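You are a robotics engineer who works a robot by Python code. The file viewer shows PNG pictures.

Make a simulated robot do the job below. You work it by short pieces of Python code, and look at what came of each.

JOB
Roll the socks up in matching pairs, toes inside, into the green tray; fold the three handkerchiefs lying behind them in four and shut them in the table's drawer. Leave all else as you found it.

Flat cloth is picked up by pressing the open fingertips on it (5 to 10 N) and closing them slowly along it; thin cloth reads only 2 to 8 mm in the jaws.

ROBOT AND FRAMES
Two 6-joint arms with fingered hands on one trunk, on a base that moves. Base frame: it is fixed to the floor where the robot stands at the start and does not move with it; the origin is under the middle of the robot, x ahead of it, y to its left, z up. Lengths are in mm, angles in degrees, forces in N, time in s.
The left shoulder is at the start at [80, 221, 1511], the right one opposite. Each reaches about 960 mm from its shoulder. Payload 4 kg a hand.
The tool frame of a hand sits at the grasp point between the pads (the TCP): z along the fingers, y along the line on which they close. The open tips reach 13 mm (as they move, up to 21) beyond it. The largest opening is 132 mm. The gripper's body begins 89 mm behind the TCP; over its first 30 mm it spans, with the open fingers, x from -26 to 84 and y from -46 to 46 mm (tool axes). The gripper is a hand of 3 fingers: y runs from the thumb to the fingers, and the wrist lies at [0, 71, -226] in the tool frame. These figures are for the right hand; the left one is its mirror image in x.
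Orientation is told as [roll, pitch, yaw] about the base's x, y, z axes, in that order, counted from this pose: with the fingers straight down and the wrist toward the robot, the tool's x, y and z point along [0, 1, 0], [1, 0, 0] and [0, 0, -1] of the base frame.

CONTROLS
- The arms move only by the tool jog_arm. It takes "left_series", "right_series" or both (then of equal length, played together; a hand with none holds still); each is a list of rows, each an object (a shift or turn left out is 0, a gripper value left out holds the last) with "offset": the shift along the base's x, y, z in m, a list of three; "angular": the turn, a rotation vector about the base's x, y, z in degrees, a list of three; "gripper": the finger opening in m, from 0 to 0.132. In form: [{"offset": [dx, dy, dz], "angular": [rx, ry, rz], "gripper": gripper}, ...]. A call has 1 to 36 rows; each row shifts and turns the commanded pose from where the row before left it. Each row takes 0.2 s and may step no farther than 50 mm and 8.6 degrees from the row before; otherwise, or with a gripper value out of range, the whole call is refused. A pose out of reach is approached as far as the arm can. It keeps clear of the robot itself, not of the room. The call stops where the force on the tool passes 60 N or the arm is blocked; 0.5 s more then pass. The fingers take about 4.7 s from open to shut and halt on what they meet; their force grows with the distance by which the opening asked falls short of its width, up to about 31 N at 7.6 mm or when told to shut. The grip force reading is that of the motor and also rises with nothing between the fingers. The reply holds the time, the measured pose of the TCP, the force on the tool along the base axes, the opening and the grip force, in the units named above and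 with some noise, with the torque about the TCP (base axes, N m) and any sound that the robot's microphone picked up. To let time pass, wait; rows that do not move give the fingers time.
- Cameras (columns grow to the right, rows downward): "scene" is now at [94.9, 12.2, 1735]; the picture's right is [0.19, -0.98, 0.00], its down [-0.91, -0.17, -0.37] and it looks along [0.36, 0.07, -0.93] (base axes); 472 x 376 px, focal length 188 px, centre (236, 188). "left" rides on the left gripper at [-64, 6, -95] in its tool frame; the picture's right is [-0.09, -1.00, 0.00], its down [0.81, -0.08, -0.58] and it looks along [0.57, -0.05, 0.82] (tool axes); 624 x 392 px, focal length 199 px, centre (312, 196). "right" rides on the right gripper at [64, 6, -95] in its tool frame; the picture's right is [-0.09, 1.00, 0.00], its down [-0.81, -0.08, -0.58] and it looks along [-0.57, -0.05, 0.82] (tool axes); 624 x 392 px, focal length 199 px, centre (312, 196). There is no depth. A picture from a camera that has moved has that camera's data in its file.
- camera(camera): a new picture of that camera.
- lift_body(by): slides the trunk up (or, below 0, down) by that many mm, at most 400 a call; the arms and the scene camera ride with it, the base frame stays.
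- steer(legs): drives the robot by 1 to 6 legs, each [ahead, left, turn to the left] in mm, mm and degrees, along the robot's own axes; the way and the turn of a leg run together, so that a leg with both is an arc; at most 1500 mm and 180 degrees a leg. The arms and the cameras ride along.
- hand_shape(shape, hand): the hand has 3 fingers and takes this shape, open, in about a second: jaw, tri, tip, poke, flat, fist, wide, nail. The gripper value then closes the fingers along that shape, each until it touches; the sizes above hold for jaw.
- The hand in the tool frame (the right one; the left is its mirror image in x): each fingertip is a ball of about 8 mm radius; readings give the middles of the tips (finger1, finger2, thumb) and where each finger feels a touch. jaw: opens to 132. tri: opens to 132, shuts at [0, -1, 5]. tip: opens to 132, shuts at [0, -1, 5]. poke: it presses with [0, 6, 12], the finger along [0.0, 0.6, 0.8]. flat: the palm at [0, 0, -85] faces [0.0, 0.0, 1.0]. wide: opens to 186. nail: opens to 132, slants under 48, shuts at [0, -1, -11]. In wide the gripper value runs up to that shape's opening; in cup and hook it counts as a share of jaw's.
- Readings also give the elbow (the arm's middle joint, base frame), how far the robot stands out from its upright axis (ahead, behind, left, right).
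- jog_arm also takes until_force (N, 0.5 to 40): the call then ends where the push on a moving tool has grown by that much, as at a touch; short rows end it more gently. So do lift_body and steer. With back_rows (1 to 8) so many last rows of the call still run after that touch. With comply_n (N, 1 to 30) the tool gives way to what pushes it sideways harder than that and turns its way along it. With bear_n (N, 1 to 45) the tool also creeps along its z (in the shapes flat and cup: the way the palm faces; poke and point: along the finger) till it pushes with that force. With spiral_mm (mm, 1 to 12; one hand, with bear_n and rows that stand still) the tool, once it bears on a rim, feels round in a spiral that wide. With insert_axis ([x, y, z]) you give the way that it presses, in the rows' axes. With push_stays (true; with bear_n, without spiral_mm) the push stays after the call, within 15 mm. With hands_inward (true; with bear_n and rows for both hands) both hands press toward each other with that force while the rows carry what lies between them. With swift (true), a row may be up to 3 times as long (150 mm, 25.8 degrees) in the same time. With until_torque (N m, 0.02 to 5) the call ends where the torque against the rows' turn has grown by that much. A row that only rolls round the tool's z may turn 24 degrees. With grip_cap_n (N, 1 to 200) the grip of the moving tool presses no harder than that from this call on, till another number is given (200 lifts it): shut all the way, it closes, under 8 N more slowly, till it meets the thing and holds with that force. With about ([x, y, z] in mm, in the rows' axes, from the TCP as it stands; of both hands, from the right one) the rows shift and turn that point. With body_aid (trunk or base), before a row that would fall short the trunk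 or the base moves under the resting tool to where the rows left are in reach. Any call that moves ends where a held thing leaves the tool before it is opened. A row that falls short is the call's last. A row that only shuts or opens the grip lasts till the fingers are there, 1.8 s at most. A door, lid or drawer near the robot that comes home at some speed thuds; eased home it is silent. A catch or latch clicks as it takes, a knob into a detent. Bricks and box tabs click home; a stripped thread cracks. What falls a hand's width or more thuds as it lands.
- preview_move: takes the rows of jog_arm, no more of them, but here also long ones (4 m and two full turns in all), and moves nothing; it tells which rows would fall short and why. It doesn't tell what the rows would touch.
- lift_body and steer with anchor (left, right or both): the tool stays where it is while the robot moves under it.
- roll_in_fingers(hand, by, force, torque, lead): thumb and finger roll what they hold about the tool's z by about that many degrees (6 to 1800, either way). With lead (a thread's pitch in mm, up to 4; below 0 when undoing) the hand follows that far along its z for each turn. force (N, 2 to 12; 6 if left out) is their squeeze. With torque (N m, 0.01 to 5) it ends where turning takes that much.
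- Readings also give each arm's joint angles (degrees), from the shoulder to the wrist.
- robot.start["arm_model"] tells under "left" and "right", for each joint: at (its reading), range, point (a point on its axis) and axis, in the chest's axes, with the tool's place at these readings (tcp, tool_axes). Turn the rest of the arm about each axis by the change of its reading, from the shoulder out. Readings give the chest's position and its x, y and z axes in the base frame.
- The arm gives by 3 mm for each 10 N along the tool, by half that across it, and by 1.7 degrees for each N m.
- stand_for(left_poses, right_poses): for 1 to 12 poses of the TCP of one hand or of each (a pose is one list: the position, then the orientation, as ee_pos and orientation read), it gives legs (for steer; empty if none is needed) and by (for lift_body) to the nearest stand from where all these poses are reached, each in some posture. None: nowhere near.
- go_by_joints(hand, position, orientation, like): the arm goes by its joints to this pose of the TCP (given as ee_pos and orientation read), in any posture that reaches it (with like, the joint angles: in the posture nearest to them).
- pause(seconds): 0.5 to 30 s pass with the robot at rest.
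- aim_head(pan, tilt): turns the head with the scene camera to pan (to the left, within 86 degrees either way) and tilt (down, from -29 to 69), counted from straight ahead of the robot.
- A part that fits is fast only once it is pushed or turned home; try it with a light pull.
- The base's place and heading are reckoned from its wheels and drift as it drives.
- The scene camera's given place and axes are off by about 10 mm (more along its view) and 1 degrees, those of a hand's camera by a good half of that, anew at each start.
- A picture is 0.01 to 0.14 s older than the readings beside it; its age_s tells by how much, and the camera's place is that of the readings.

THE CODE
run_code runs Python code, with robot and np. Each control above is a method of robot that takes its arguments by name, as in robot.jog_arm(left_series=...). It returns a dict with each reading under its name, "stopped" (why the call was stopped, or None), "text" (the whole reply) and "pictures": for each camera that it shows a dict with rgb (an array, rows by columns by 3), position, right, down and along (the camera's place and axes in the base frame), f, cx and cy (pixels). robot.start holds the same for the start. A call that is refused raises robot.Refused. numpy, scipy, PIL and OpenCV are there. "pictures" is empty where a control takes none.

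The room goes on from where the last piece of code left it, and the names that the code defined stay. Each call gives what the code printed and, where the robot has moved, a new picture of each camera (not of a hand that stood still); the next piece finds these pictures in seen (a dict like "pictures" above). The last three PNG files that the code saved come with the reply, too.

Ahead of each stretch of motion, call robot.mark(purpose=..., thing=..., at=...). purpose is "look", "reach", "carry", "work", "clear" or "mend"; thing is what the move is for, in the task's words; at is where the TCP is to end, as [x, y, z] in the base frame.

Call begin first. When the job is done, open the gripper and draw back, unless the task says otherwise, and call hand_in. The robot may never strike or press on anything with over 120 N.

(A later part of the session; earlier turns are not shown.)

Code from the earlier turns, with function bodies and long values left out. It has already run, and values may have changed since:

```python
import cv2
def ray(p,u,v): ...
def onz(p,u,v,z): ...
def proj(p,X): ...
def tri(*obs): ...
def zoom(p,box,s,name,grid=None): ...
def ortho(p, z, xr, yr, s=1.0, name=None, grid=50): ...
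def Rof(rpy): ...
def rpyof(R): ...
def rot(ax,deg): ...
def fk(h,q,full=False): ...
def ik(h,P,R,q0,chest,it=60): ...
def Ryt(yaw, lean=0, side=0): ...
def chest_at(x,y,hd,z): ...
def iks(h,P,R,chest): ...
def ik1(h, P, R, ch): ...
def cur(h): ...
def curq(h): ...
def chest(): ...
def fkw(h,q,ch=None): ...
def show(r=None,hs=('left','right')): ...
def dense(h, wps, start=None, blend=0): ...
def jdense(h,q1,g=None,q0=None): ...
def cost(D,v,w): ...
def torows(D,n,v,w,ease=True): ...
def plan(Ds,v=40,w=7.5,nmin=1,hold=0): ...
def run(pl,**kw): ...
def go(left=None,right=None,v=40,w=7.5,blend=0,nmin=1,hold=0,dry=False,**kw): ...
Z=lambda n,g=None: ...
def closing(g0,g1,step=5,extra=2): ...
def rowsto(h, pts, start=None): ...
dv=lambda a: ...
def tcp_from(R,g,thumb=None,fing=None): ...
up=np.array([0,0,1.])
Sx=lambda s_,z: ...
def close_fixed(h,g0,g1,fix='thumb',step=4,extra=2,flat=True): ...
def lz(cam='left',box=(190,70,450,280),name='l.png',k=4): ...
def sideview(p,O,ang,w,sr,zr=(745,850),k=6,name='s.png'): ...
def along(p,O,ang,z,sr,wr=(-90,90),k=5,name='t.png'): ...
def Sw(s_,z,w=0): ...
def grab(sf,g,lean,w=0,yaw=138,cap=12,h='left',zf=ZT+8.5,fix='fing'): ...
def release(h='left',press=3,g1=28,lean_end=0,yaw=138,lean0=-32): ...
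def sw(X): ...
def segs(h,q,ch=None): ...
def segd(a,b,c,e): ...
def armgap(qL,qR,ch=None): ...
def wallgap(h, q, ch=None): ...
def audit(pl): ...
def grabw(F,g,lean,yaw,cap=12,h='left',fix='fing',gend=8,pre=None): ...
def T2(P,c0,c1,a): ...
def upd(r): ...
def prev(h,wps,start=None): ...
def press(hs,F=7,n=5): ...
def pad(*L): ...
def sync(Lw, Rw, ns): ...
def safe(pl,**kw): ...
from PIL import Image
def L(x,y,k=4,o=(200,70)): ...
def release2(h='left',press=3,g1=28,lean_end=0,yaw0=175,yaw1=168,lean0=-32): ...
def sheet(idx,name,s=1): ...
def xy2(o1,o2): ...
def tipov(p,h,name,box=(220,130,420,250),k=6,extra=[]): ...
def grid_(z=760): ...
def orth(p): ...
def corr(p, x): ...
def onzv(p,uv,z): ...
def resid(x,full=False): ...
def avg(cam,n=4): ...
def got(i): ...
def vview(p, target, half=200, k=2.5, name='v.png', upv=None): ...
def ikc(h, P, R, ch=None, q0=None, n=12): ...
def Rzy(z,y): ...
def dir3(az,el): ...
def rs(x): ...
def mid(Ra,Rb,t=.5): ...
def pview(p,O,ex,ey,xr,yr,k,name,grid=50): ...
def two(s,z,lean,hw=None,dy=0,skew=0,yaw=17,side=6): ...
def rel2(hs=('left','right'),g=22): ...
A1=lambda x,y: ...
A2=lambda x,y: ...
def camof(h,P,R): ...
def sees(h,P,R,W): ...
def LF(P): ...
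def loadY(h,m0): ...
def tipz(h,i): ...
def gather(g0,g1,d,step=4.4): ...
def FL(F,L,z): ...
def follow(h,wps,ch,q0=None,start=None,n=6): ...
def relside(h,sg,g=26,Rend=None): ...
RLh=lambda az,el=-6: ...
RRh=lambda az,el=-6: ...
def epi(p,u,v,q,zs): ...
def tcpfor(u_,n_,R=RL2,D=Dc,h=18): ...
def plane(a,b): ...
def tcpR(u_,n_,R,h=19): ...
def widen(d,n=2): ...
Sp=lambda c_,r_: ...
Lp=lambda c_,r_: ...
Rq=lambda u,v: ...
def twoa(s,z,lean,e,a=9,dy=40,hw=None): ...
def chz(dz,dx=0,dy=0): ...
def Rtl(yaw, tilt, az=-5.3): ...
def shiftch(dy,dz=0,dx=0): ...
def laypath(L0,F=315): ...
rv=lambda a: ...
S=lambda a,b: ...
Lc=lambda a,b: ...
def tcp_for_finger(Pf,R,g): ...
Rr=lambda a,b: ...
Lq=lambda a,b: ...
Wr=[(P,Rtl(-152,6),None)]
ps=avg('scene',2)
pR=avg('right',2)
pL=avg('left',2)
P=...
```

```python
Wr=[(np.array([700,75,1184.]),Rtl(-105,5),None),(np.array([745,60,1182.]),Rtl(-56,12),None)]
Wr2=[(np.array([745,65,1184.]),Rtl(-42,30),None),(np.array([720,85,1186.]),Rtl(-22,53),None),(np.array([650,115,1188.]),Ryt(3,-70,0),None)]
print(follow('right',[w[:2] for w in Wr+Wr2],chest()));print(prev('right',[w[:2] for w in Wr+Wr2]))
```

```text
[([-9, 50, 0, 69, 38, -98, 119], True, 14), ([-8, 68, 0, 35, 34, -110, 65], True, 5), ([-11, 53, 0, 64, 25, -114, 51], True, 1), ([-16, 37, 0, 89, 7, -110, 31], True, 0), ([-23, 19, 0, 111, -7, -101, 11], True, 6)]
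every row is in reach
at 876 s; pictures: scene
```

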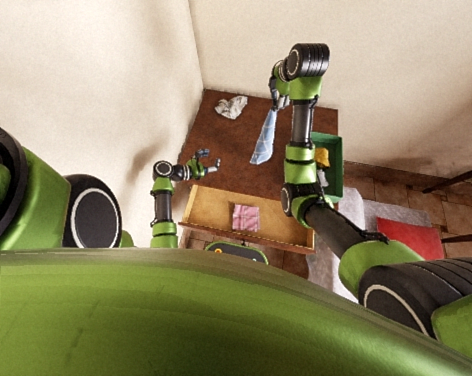

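```python
robot.mark(purpose='work',thing='blue handkerchief (turn its corners to the left hand)',at=[650,115,1188])
safe(plan({'right':dense('right',Wr,blend=30)},v=20,w=6));show(hs=['right'])
ps=avg('scene',1);pR=avg('right',1);pL=avg('left',1)
zoom(ps,(200,60,330,180),7,'zs.png');f=vview(pL,(745,60,920),(130,170),2.8,'v.png');zoom(pR,(200,40,450,230),4,'zr.png')
```

```text
rows 18 min arm gap 279 (row 0), wall gap 61, min z L 970 R 1182
t 880.8 stopped None
  right [745.6, 59.8, 1181.8] [9.2, -7.5, -56.5] F [-0.5, 0.2, 0.3] gap 0.0 gf 14.6 q [-8, 67, 0, 37, 34, -112, 66]
   left_touch [None, None, [6.8, -62.9, -42.8]]
   right_touch [None, None, [8.7, -43.0, -37.6]]
at 881 s; pictures: scene, right, zs.png, v.png, zr.png
```

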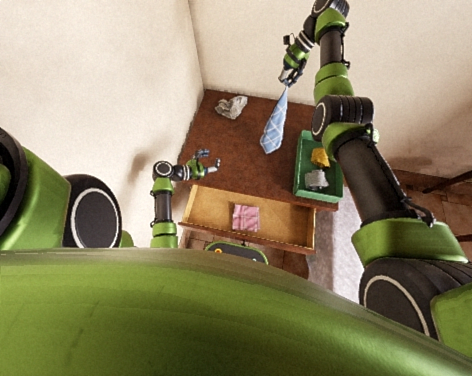

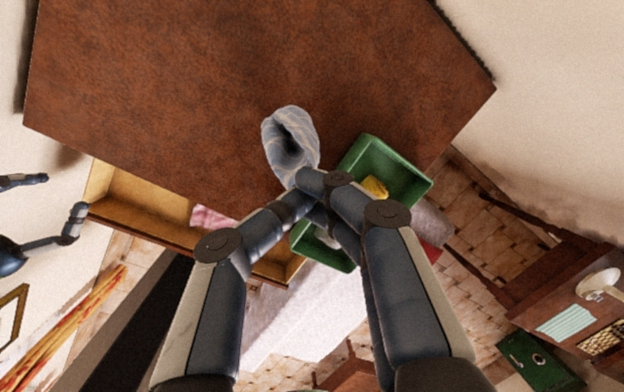

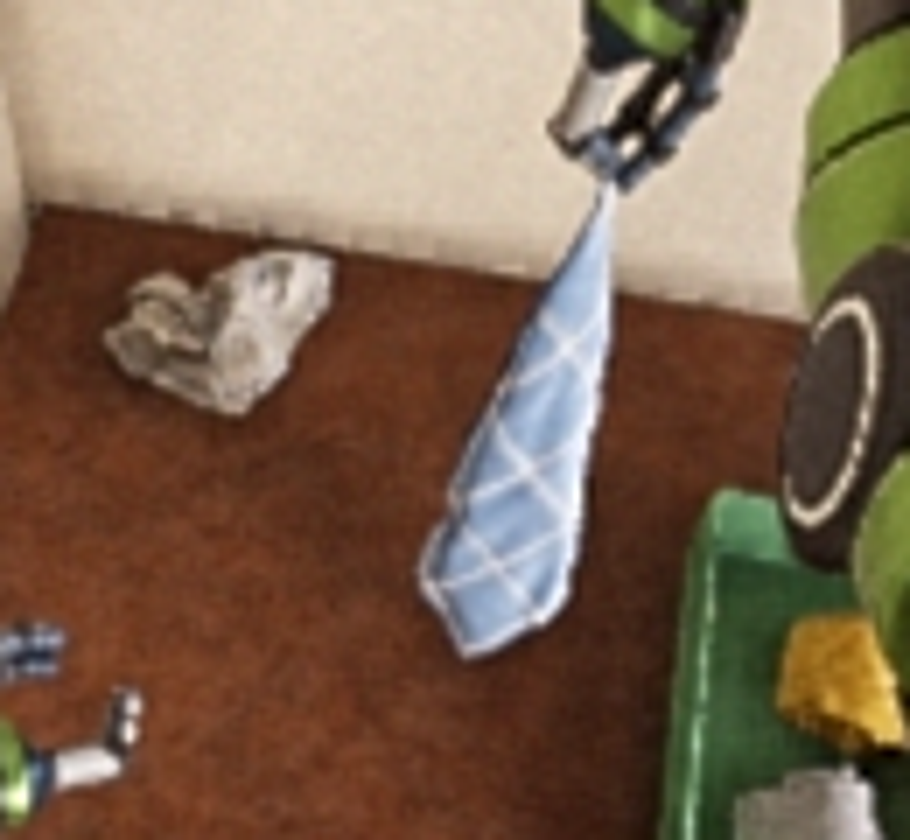

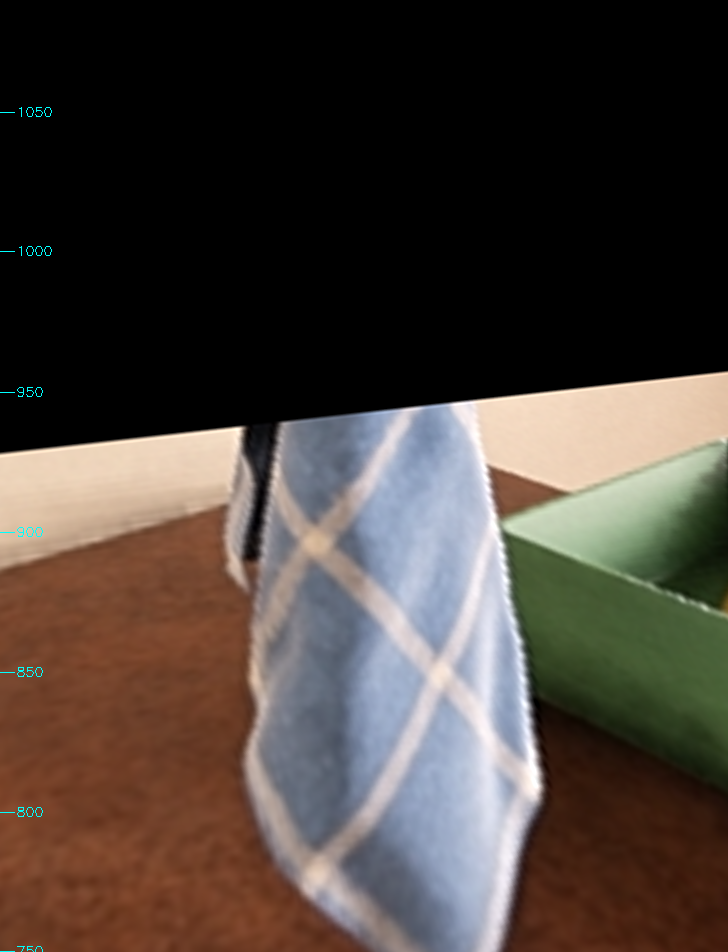

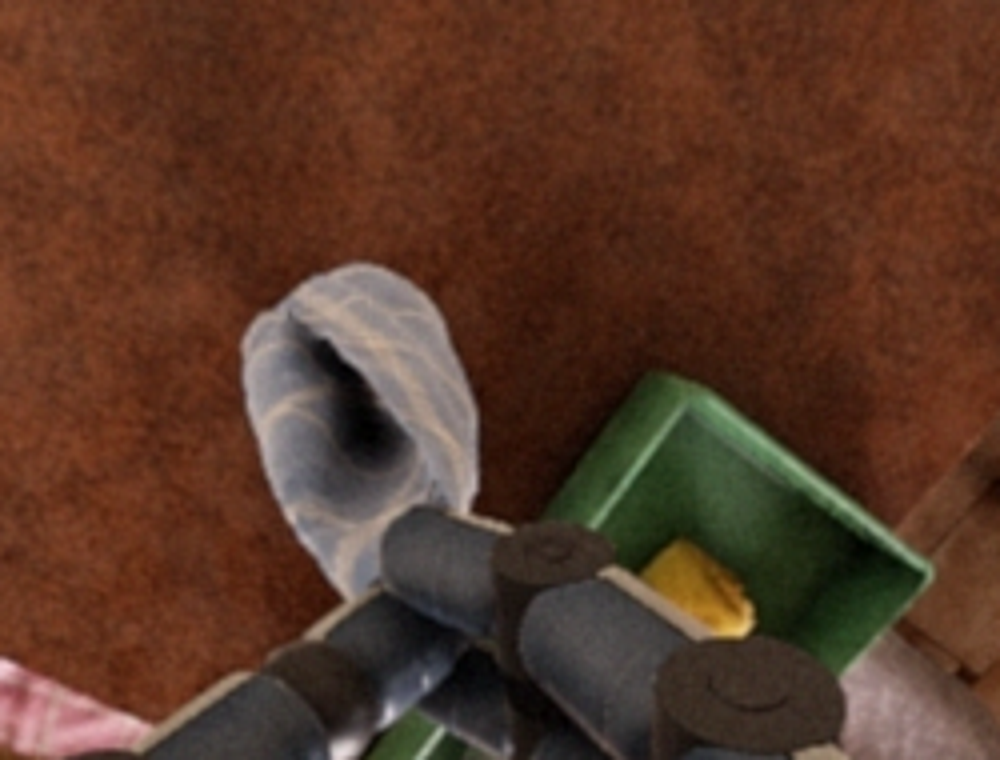

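```python
safe(plan({'right':dense('right',Wr2,blend=30)},v=20,w=6));show(hs=['right'])
upd(robot.pause(seconds=2))
ps=avg('scene',2);pR=avg('right',2);pL=avg('left',2)
zoom(ps,(200,70,330,190),7,'zs.png');f=vview(pL,(660,115,920),(130,170),2.8,'v.png');zoom(pR,(0,40,330,260),3.2,'zr.png')
```

```text
plan right n 15 margin 0 bad rows [] [ -23.   19.    0.  111.   -7. -101.   11.]
rows 15 min arm gap 228 (row 14), wall gap 61, min z L 970 R 1182
t 885.7 stopped None
  right [648.6, 114.8, 1188.4] [-0.5, -70.2, 3.3] F [-1.7, 1.6, 1.0] gap 0.0 gf 14.9 q [-23, 19, 0, 112, -7, -101, 11]
   left_touch [None, None, [6.8, -62.9, -42.8]]
   right_touch [None, None, [8.7, -43.0, -37.6]]
at 888 s; pictures: scene, right, zs.png, v.png, zr.png
```

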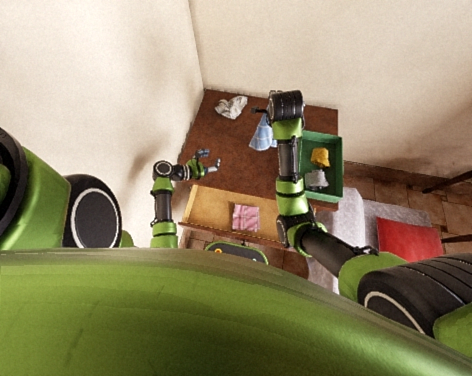

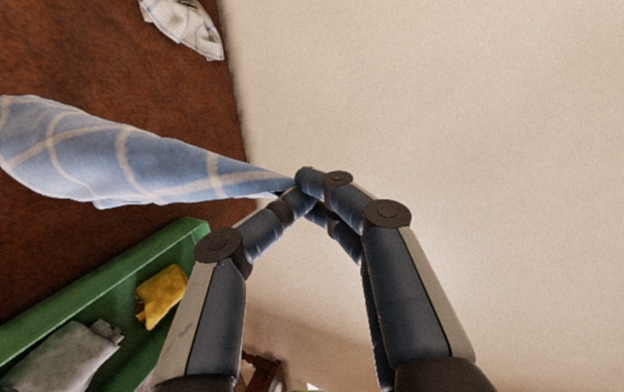

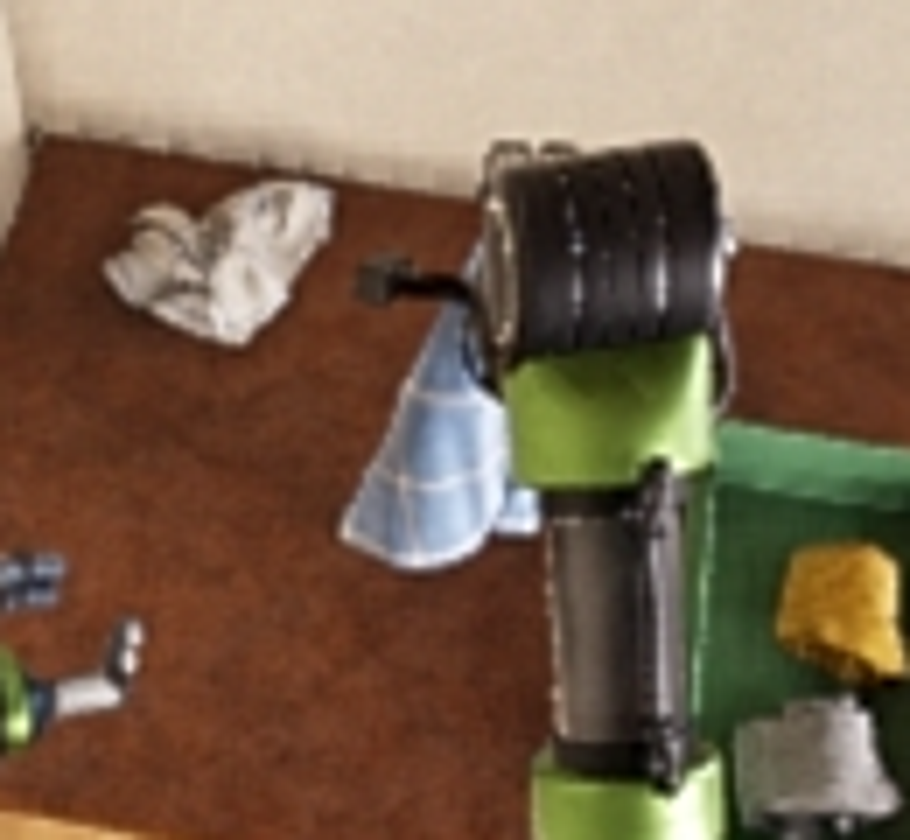

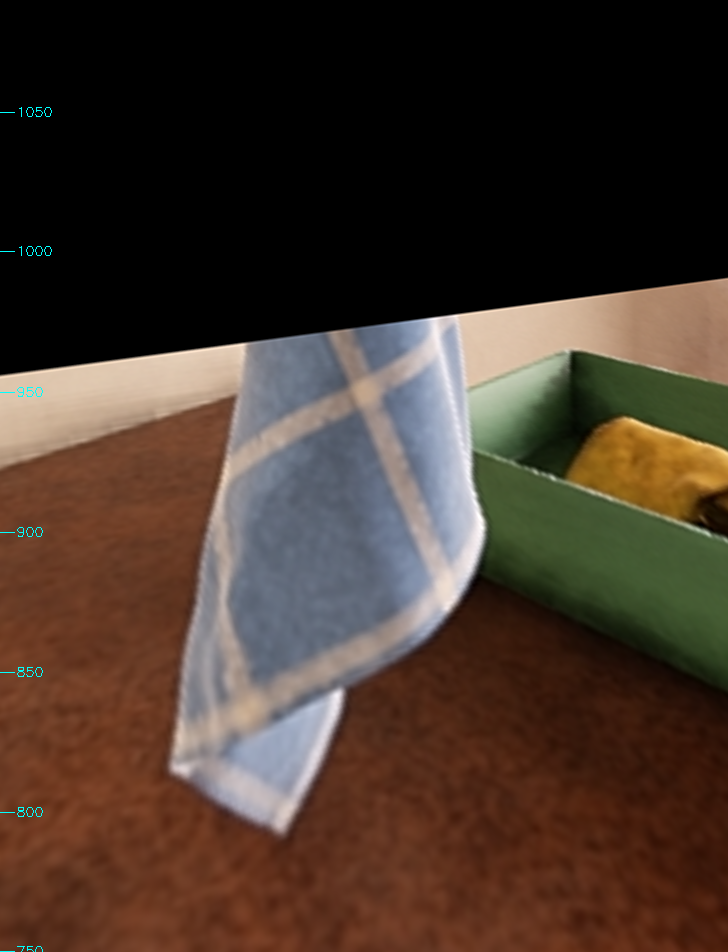

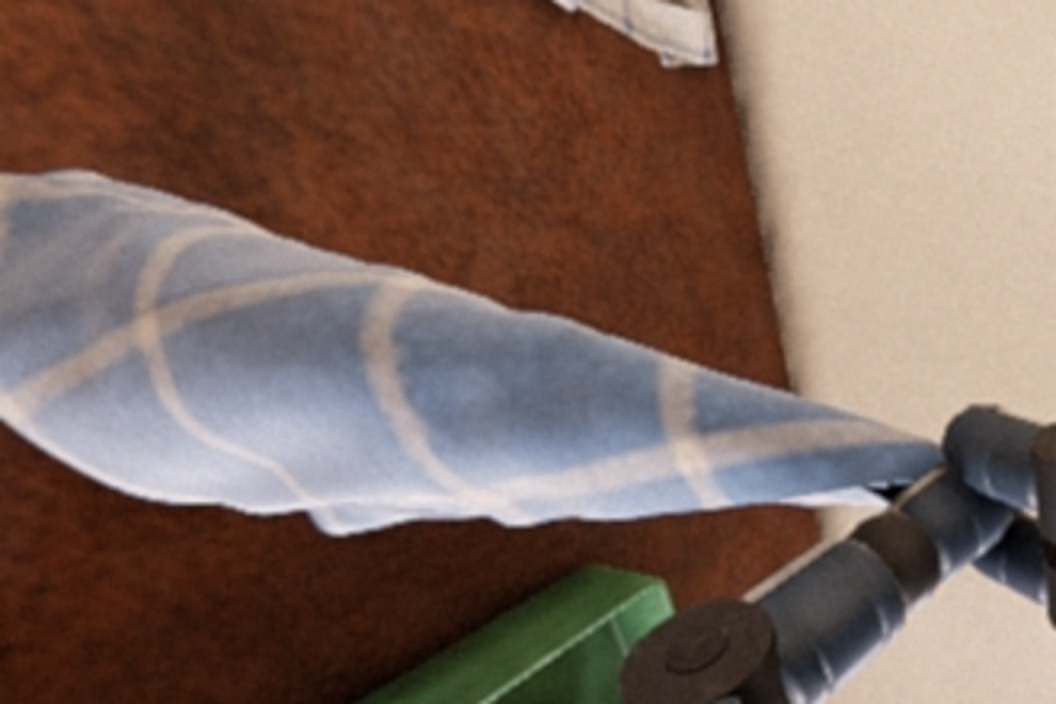

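```python
ims=[]
for i in range(4):
    p=avg('left',1);f=vview(p,(660,115,900),(110,130),1.6,'tmp.png');ims.append(np.array(Image.open('tmp.png')))
    import time;time.sleep(.35)
Image.fromarray(np.hstack(ims)).save('v.png')
ps=avg('scene',3);pR=avg('right',3);pL=avg('left',3)
zoom(ps,(240,100,300,165),14,'zs.png');zoom(pR,(0,60,330,260),3.2,'zr.png')
```

```text
at 889 s; pictures: v.png, zs.png, zr.png
```

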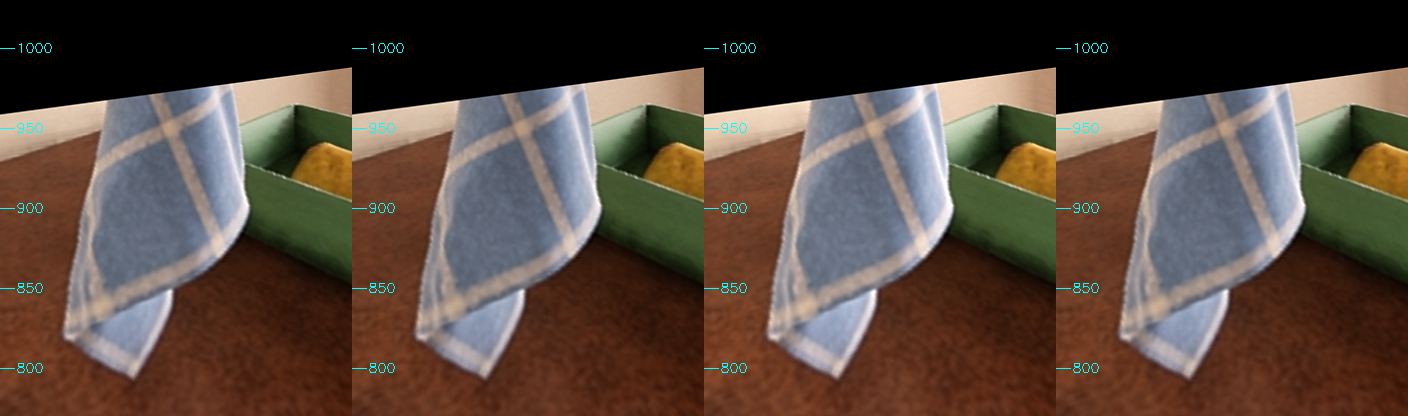

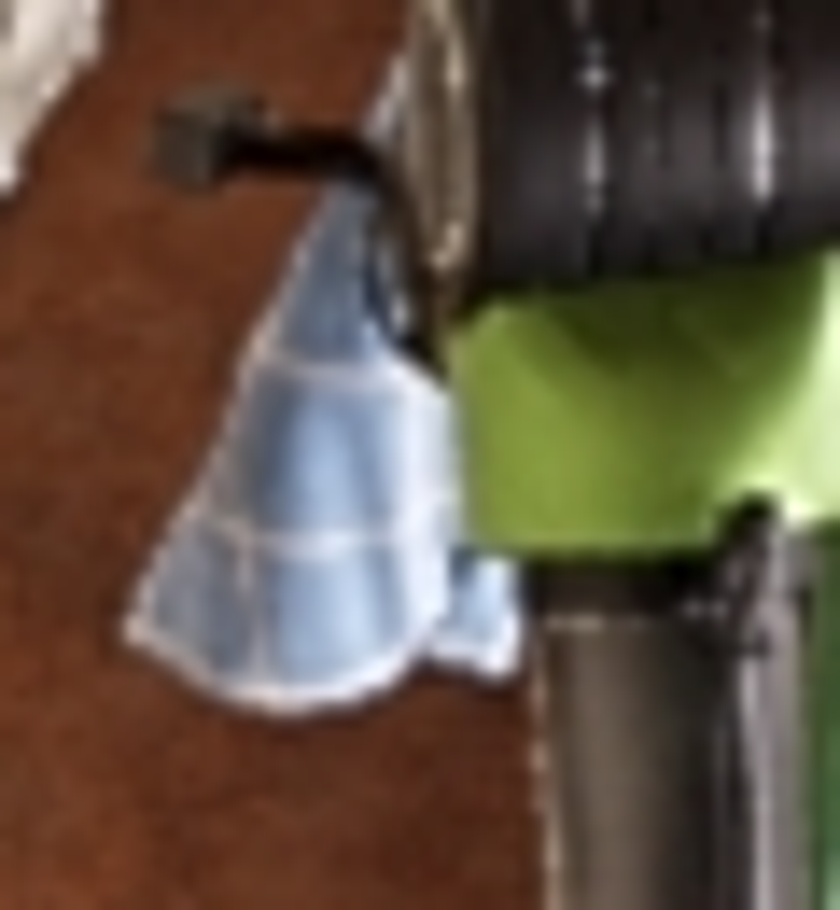

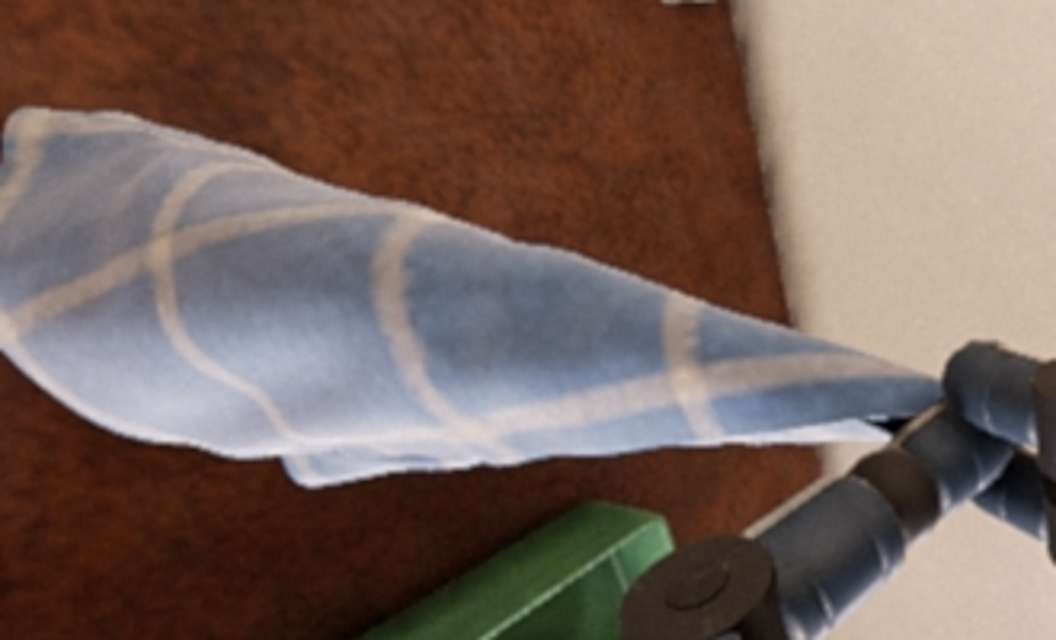

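```python
S=lambda a,b:(ps,240+a/14,100+b/14);Rr=lambda a,b:(pR,a/3.2,60+b/3.2)
print('corner',tri(S(448,610),Rr(262,458)))
print('border x',tri(S(262,690),Rr(8,335)),'cross',tri(S(250,530),Rr(158,252)),'bottom',tri(S(510,675),Rr(305,487)))
PR,RR_=cur('right')
for P in ((650,115,1188),(680,70,1188),(700,120,1188)):
    W=[(PR*.5+.5*np.array(P),Ryt(-30,-70,0)),(np.array(P,float),Ryt(-55,-70,0)),(np.array(P,float),Ryt(-75,-70,0)),(np.array(P,float),Ryt(-95,-70,0))]
    print(P,follow('right',W,chest()),prev('right',W))
for dz in (0,-45):
  for az in (-20,0,15,30,45):
    print(dz,az,follow('left',[(np.array([570,220,935.]),RLh(az/2-12,-15)),(np.array([635,125,932.]),RLh(az,-10))],shiftch(0,dz)))
```

```text
corner (array([633.79934168,  77.18841354, 934.78856008]), [3.2874585009805073, 3.2874585009806414])
border x (array([614.03070173, 132.36441733, 909.49211183]), [2.46938187254138, 2.4693818725413323]) cross (array([632.53916927, 148.51357062, 972.68726664]), [1.0412601792923892, 1.0412601792924028]) bottom (array([653.57794722,  41.22619229, 874.34386603]), [0.8700907667333755, 0.8700907667333017])
(650, 115, 1188) [([-33, 27, 0, 98, -26, -106, 46], True, 9), ([-36, 39, 0, 78, -32, -110, 72], True, 5), ([-35, 50, 0, 56, -31, -111, 94], True, 3), ([-33, 70, 0, 18, -26, -103, 120], False, 4)] every row is in reach
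(680, 70, 1188) [([-30, 28, 0, 97, -25, -105, 43], True, 10), ([-31, 40, 0, 76, -31, -107, 68], True, 8), ([-31, 52, 0, 54, -31, -108, 91], True, 7), ([-29, 73, 0, 10, -26, -98, 118], False, 5)] right hand would fall short: row 4 (row 4: the arm is stretched; short by 0.0 mm and 4.0 degrees; the last pose is in reach with the trunk moved by -100.0 mm; with body_aid the robot looks for a place from which the rows are in reach)
(700, 120, 1188) [([-32, 31, 0, 92, -25, -104, 46], True, 11), ([-34, 46, 0, 63, -31, -104, 74], True, 11), ([-34, 64, 0, 29, -30, -99, 100], True, 11), ([-32, 75, 0, 7, -24, -97, 121], False, 5)] right hand would fall short: row 4 (row 4: the arm is stretched; short by 0.0 mm and 16.0 degrees; no clear posture reaches the last pose from here; it does with the base 0.0 mm ahead and 300.0 to the left; it does with the tool turned by [21.0, -9.0, 20.0] de
0 -20 [([-3, -7, 0, 86, 80, -53, 2], True, 36), ([-16, 7, 0, 66, 93, -38, -11], True, 61)]
0 0 [([-10, -9, 0, 88, 80, -37, 6], True, 38), ([-28, 7, 0, 66, 127, -9, -37], True, 37)]
0 15 [([-15, -10, 0, 88, 79, -24, 11], True, 40), ([-35, 12, 0, 59, 66, 16, 30], True, 57)]
0 30 [([-21, -9, 0, 88, 71, -12, 22], True, 42), ([-40, 22, 0, 45, 77, 36, 26], True, 43)]
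0 45 [([-26, -8, 0, 87, -17, -4, 113], True, 42), ([-45, 32, 0, 31, -98, -51, 172], False, 0)]
-45 -20 [([-3, -9, 0, 95, 74, -55, 12], True, 33), ([-16, 5, 0, 77, 82, -38, 3], True, 55)]
-45 0 [([-10, -11, 0, 97, 71, -39, 18], True, 35), ([-28, 5, 0, 77, 66, -8, 25], True, 52)]
-45 15 [([-15, -11, 0, 98, 64, -27, 28], True, 35), ([-35, 9, 0, 71, -81, -15, 172], False, 0)]
-45 30 [([-21, -11, 0, 97, 44, -16, 49], True, 35), ([-40, 18, 0, 59, -88, -35, 172], False, 0)]
-45 45 [([-26, -10, 0, 96, -6, -11, 102], True, 34), ([-44, 34, 0, 32, -94, -52, 172], False, 0)]
at 889 s; pictures: scene
```

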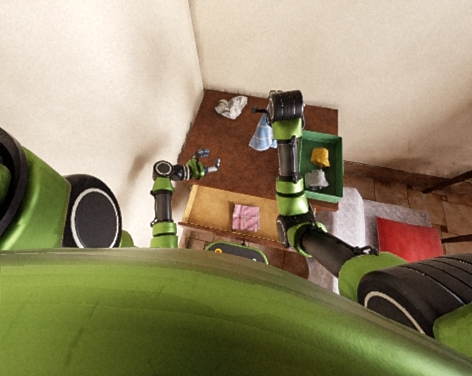

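```python
Wr=[(np.array([650,118,1188.]),Ryt(-38,-73,0),None),(np.array([652,125,1188.]),Ryt(-78,-75,0),None)]
print(follow('right',[w[:2] for w in Wr],chest()))
safe(plan({'right':dense('right',Wr,blend=10)},v=20,w=5.5));show(hs=['right'])
upd(robot.pause(seconds=2))
ps=avg('scene',2);pR=avg('right',2);pL=avg('left',2)
zoom(ps,(225,90,300,165),12,'zs.png');f=vview(pL,(655,115,900),(110,130),3.5,'v.png');zoom(pR,(0,40,330,260),3.2,'zr.png')
```

```text
[([-35, 30, 0, 92, -31, -105, 55], True, 10), ([-37, 55, 0, 45, -35, -109, 100], True, 6)]
rows 16 min arm gap 185 (row 12), wall gap 61, min z L 970 R 1188
t 892.7 stopped None
  right [652.6, 125.0, 1187.4] [0.5, -75.0, -78.1] F [-1.3, -0.5, -1.6] gap 0.0 gf 15.0 q [-37, 53, 0, 48, -35, -109, 99]
   left_touch [None, None, [6.8, -62.9, -42.8]]
   right_touch [None, None, [8.7, -43.0, -37.6]]
at 895 s; pictures: scene, right, zs.png, v.png, zr.png
```

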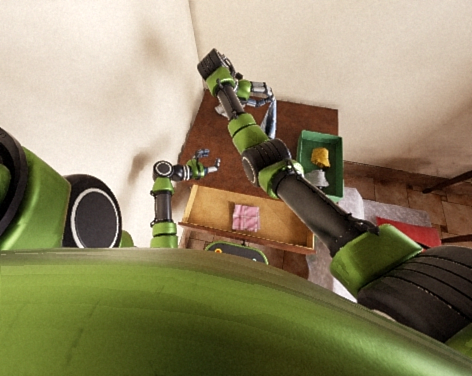

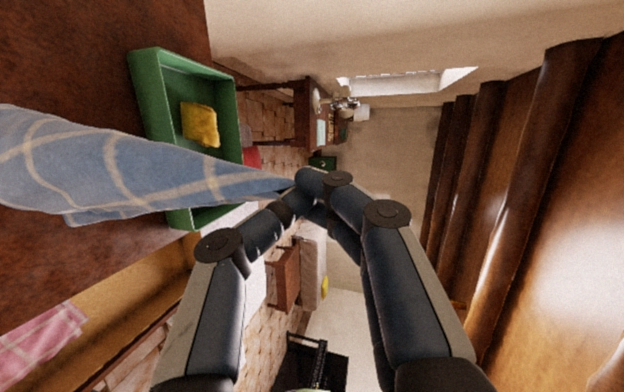

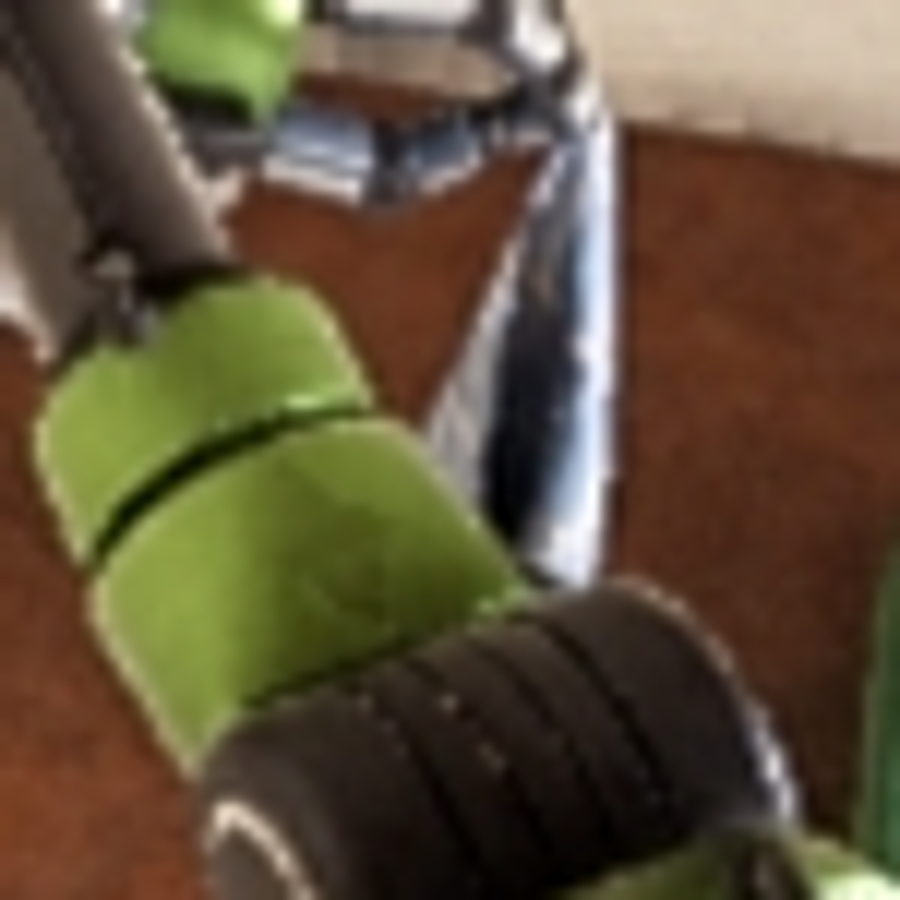

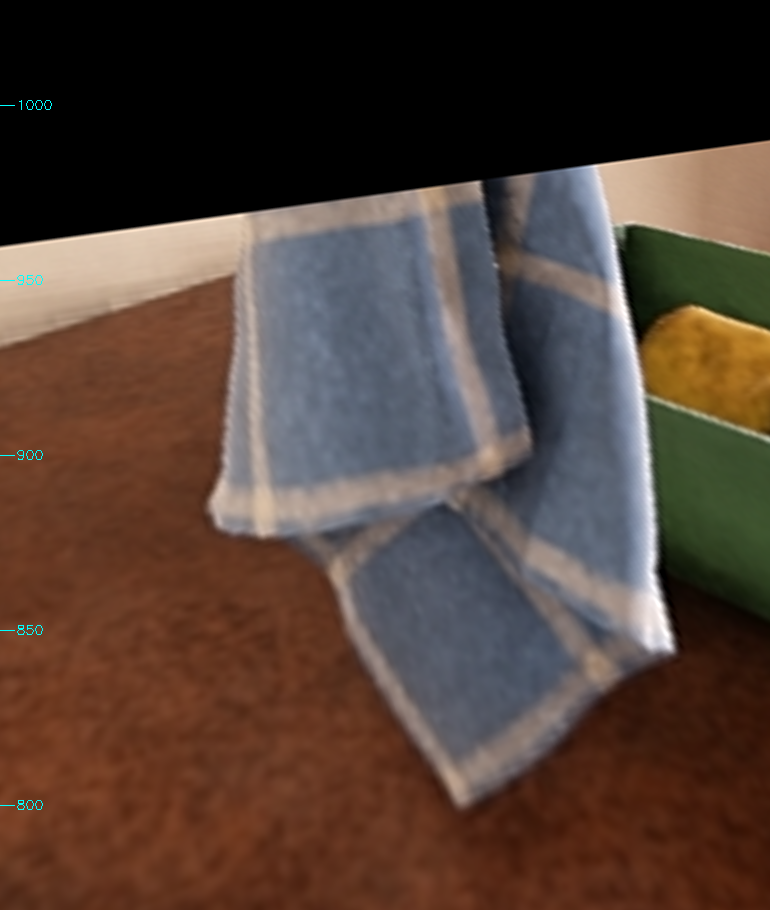

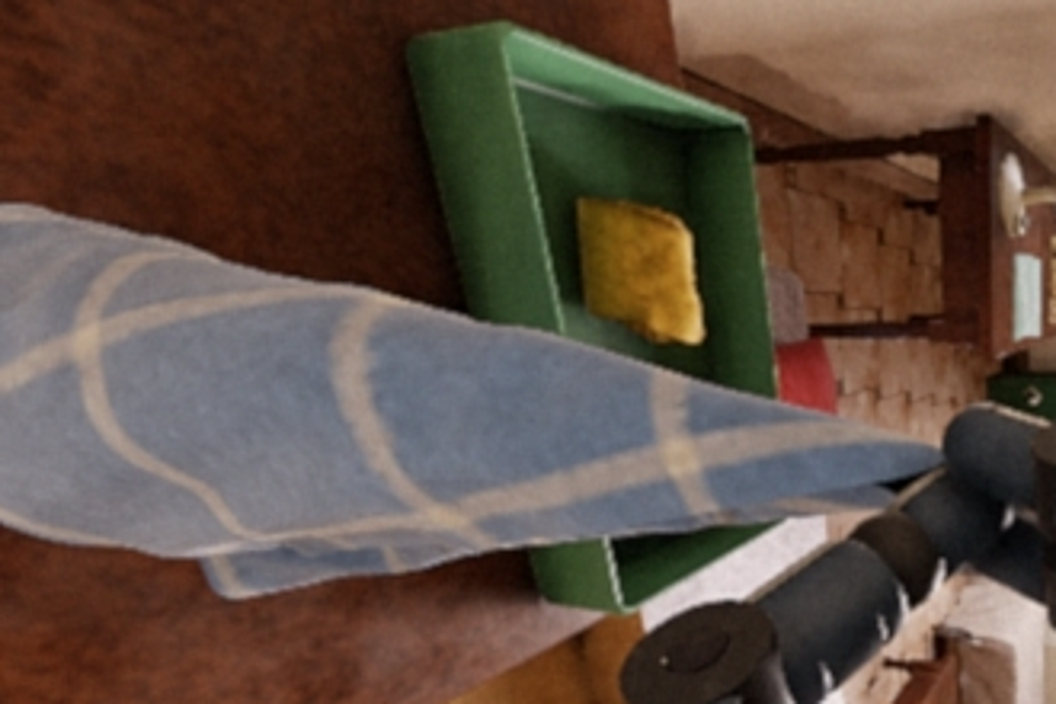

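```python
ps=avg('scene',3);pR=avg('right',3);pL=avg('left',3)
f=vview(pL,(655,115,900),(110,130),3.5,'v.png');zoom(pR,(0,130,180,250),6,'zr.png')
# epipolar: project candidates along left rays into the right picture
im=np.array(Image.open('zr.png'))
for (a,b),col in [((530,455),(255,0,0)),((490,460),(0,255,0)),((432,200),(255,255,0)),((262,505),(0,255,255))]:
    p_,u,v=f(a,b);o,d=ray(p_,u,v)
    for t in range(260,380,10):
        X=o+d*t;uv=proj(pR,X);c=(int(uv[0]*6),int((uv[1]-130)*6));cv2.circle(im,c,2,col,-1)
        if t%20==0: cv2.putText(im,str(t),(c[0]+3,c[1]),0,.35,col,1)
Image.fromarray(im).save('zr.png')
```

```text
at 895 s; pictures: v.png, zr.png
```

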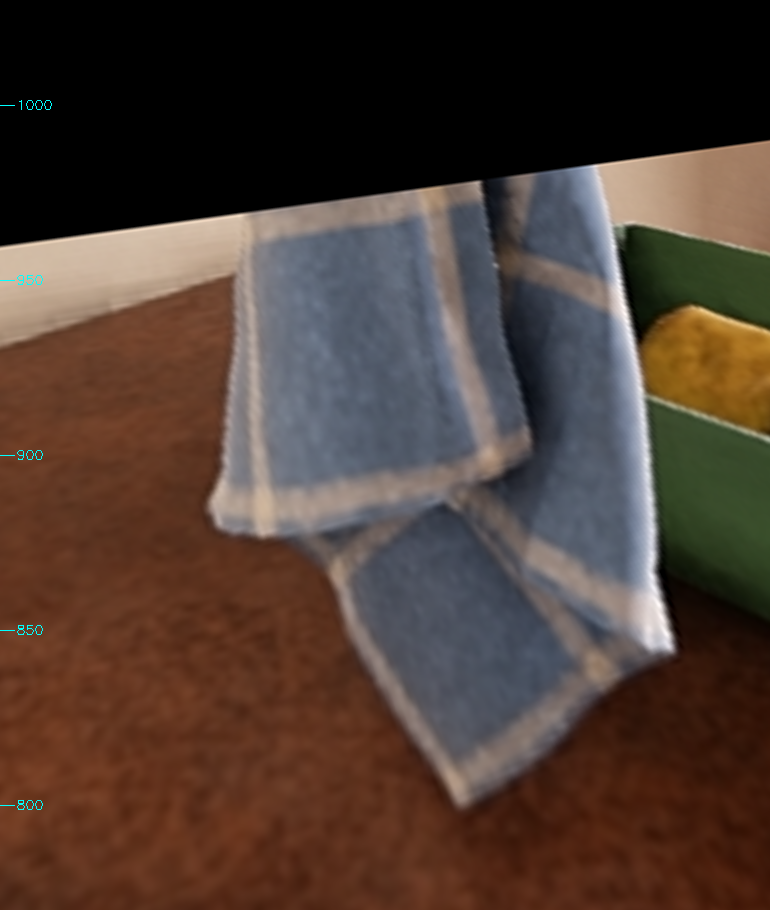

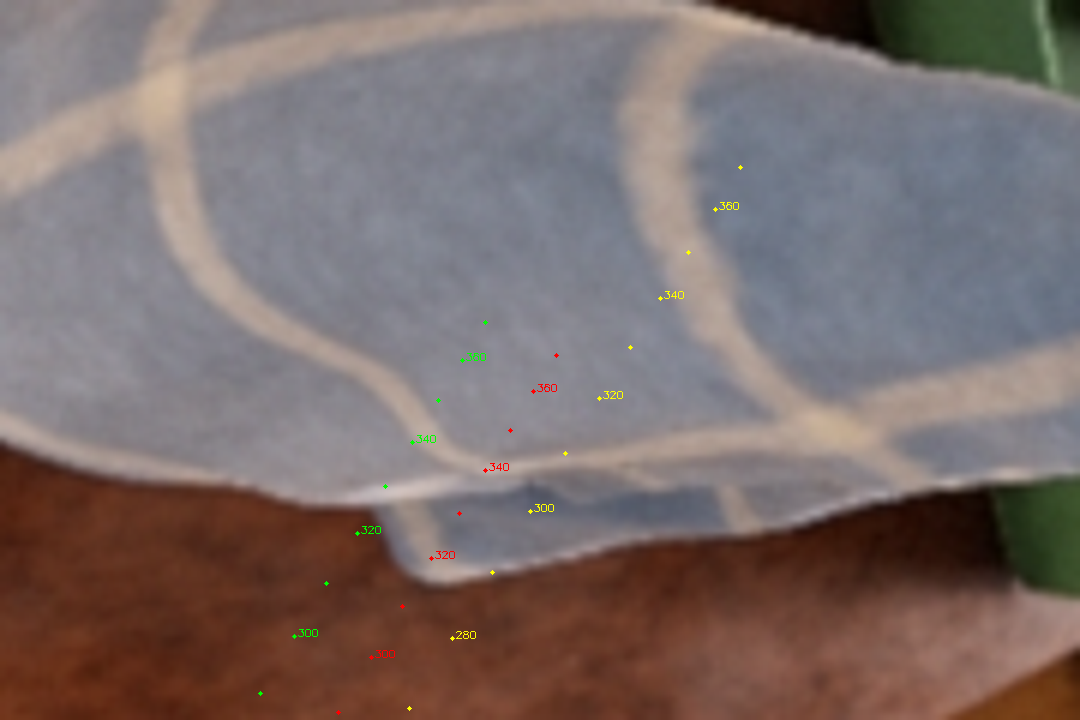

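```python
zoom(ps,(245,95,290,145),18,'zs.png');im=np.array(Image.open('zs.png'))
for (a,b),col in [((530,455),(255,0,0)),((485,190),(255,255,0)),((262,505),(0,255,255)),((672,650),(0,255,0))]:
    p_,u,v=f(a,b);o,d=ray(p_,u,v)
    for t in range(260,440,10):
        X=o+d*t;uv=proj(ps,X);c=(int((uv[0]-245)*18),int((uv[1]-95)*18));cv2.circle(im,c,2,col,-1)
        if t%20==0: cv2.putText(im,str(t),(c[0]-8,c[1]-5),0,.35,col,1)
    print([(t,(o+d*t).round().tolist()) for t in (300,320,340,380)])
Image.fromarray(im).save('zs.png')
print(tri(f(262,505),(pR,0,130+440/6)),tri(f(490,460),(pR,350/6,130+497/6)),tri(f(672,650),(pR,420/6,130+580/6)))
```

```text
[(300, [593.0, 139.0, 929.0]), (320, [602.0, 124.0, 920.0]), (340, [611.0, 108.0, 911.0]), (380, [629.0, 77.0, 893.0])]
[(300, [614.0, 127.0, 985.0]), (320, [624.0, 110.0, 980.0]), (340, [635.0, 94.0, 975.0]), (380, [655.0, 62.0, 964.0])]
[(300, [640.0, 181.0, 919.0]), (320, [652.0, 168.0, 910.0]), (340, [664.0, 156.0, 900.0]), (380, [689.0, 130.0, 881.0])]
[(300, [557.0, 140.0, 898.0]), (320, [564.0, 125.0, 887.0]), (340, [571.0, 110.0, 876.0]), (380, [584.0, 79.0, 855.0])]
(array([644.93351801, 162.36336274, 914.13586134]), [9.86139533698296, 9.861395336983112]) (array([614.43309961, 125.51825542, 914.74663643]), [1.5134120478909194, 1.5134120478908957]) (array([577.65973577, 104.22173797, 868.17110906]), [5.063431746932624, 5.0634317469326415])
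at 895 s; pictures: zs.png
```

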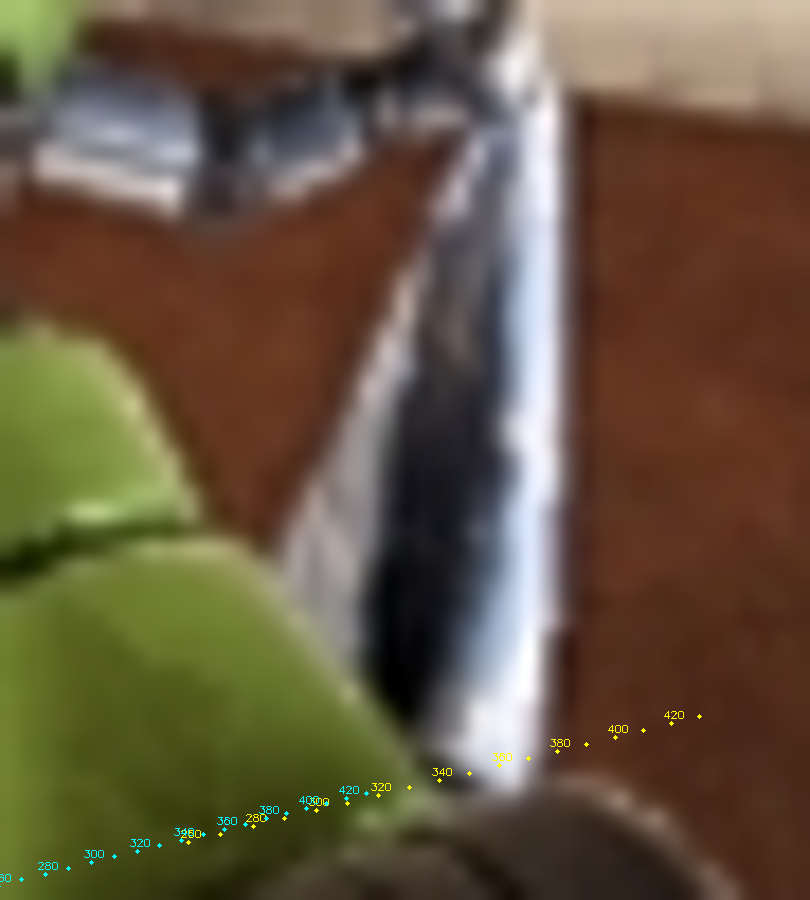

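```python
C=np.array([603,122,919.]);e=dv(45);n=dv(135)
Rg=RLh(-20,-12);g=44
def tcp_for_thumb(Pt,R,g): return np.array(Pt,float)-R@np.array([0,-9-g/2,4])
Tpre=tcp_for_thumb(C-22*e+34*n+up*18,Rg,g);print(Tpre)
Wl=[(Tpre,Rg,g)]
print(follow('left',[w[:2] for w in Wl],chest()))
robot.mark(purpose='reach',thing='blue handkerchief (second corner)',at=(C+18*e+up*18).round().tolist())
safe(plan({'left':dense('left',Wl)},v=28));show(hs=['left'])
pR=avg('right',2);pL2=avg('left',2)
tipov(pL2,'left','zl.png',(200,20,480,260),4,extra=[C,np.array([650,168,912.])]);zoom(pR,(0,130,200,330),5,'zr.png')
```

```text
[570.89181649 160.57576014 940.93268865]
[([-15, -5, 0, 83, 84, -39, 0], True, 38)]
rows 9 min arm gap 160 (row 5), wall gap 71, min z L 941 R 1188
t 897.5 stopped None
  left [571.1, 160.2, 940.4] [-77.8, -5.8, 68.9] F [3.6, 1.3, 0.0] gap 42.9 gf 0.1 q [-15, -6, 0, 84, 84, -39, 0]
   left_touch [None, None, [6.8, -62.9, -42.8]]
   right_touch [None, None, [8.7, -43.0, -37.6]]
at 898 s; pictures: scene, left, zl.png, zr.png
```

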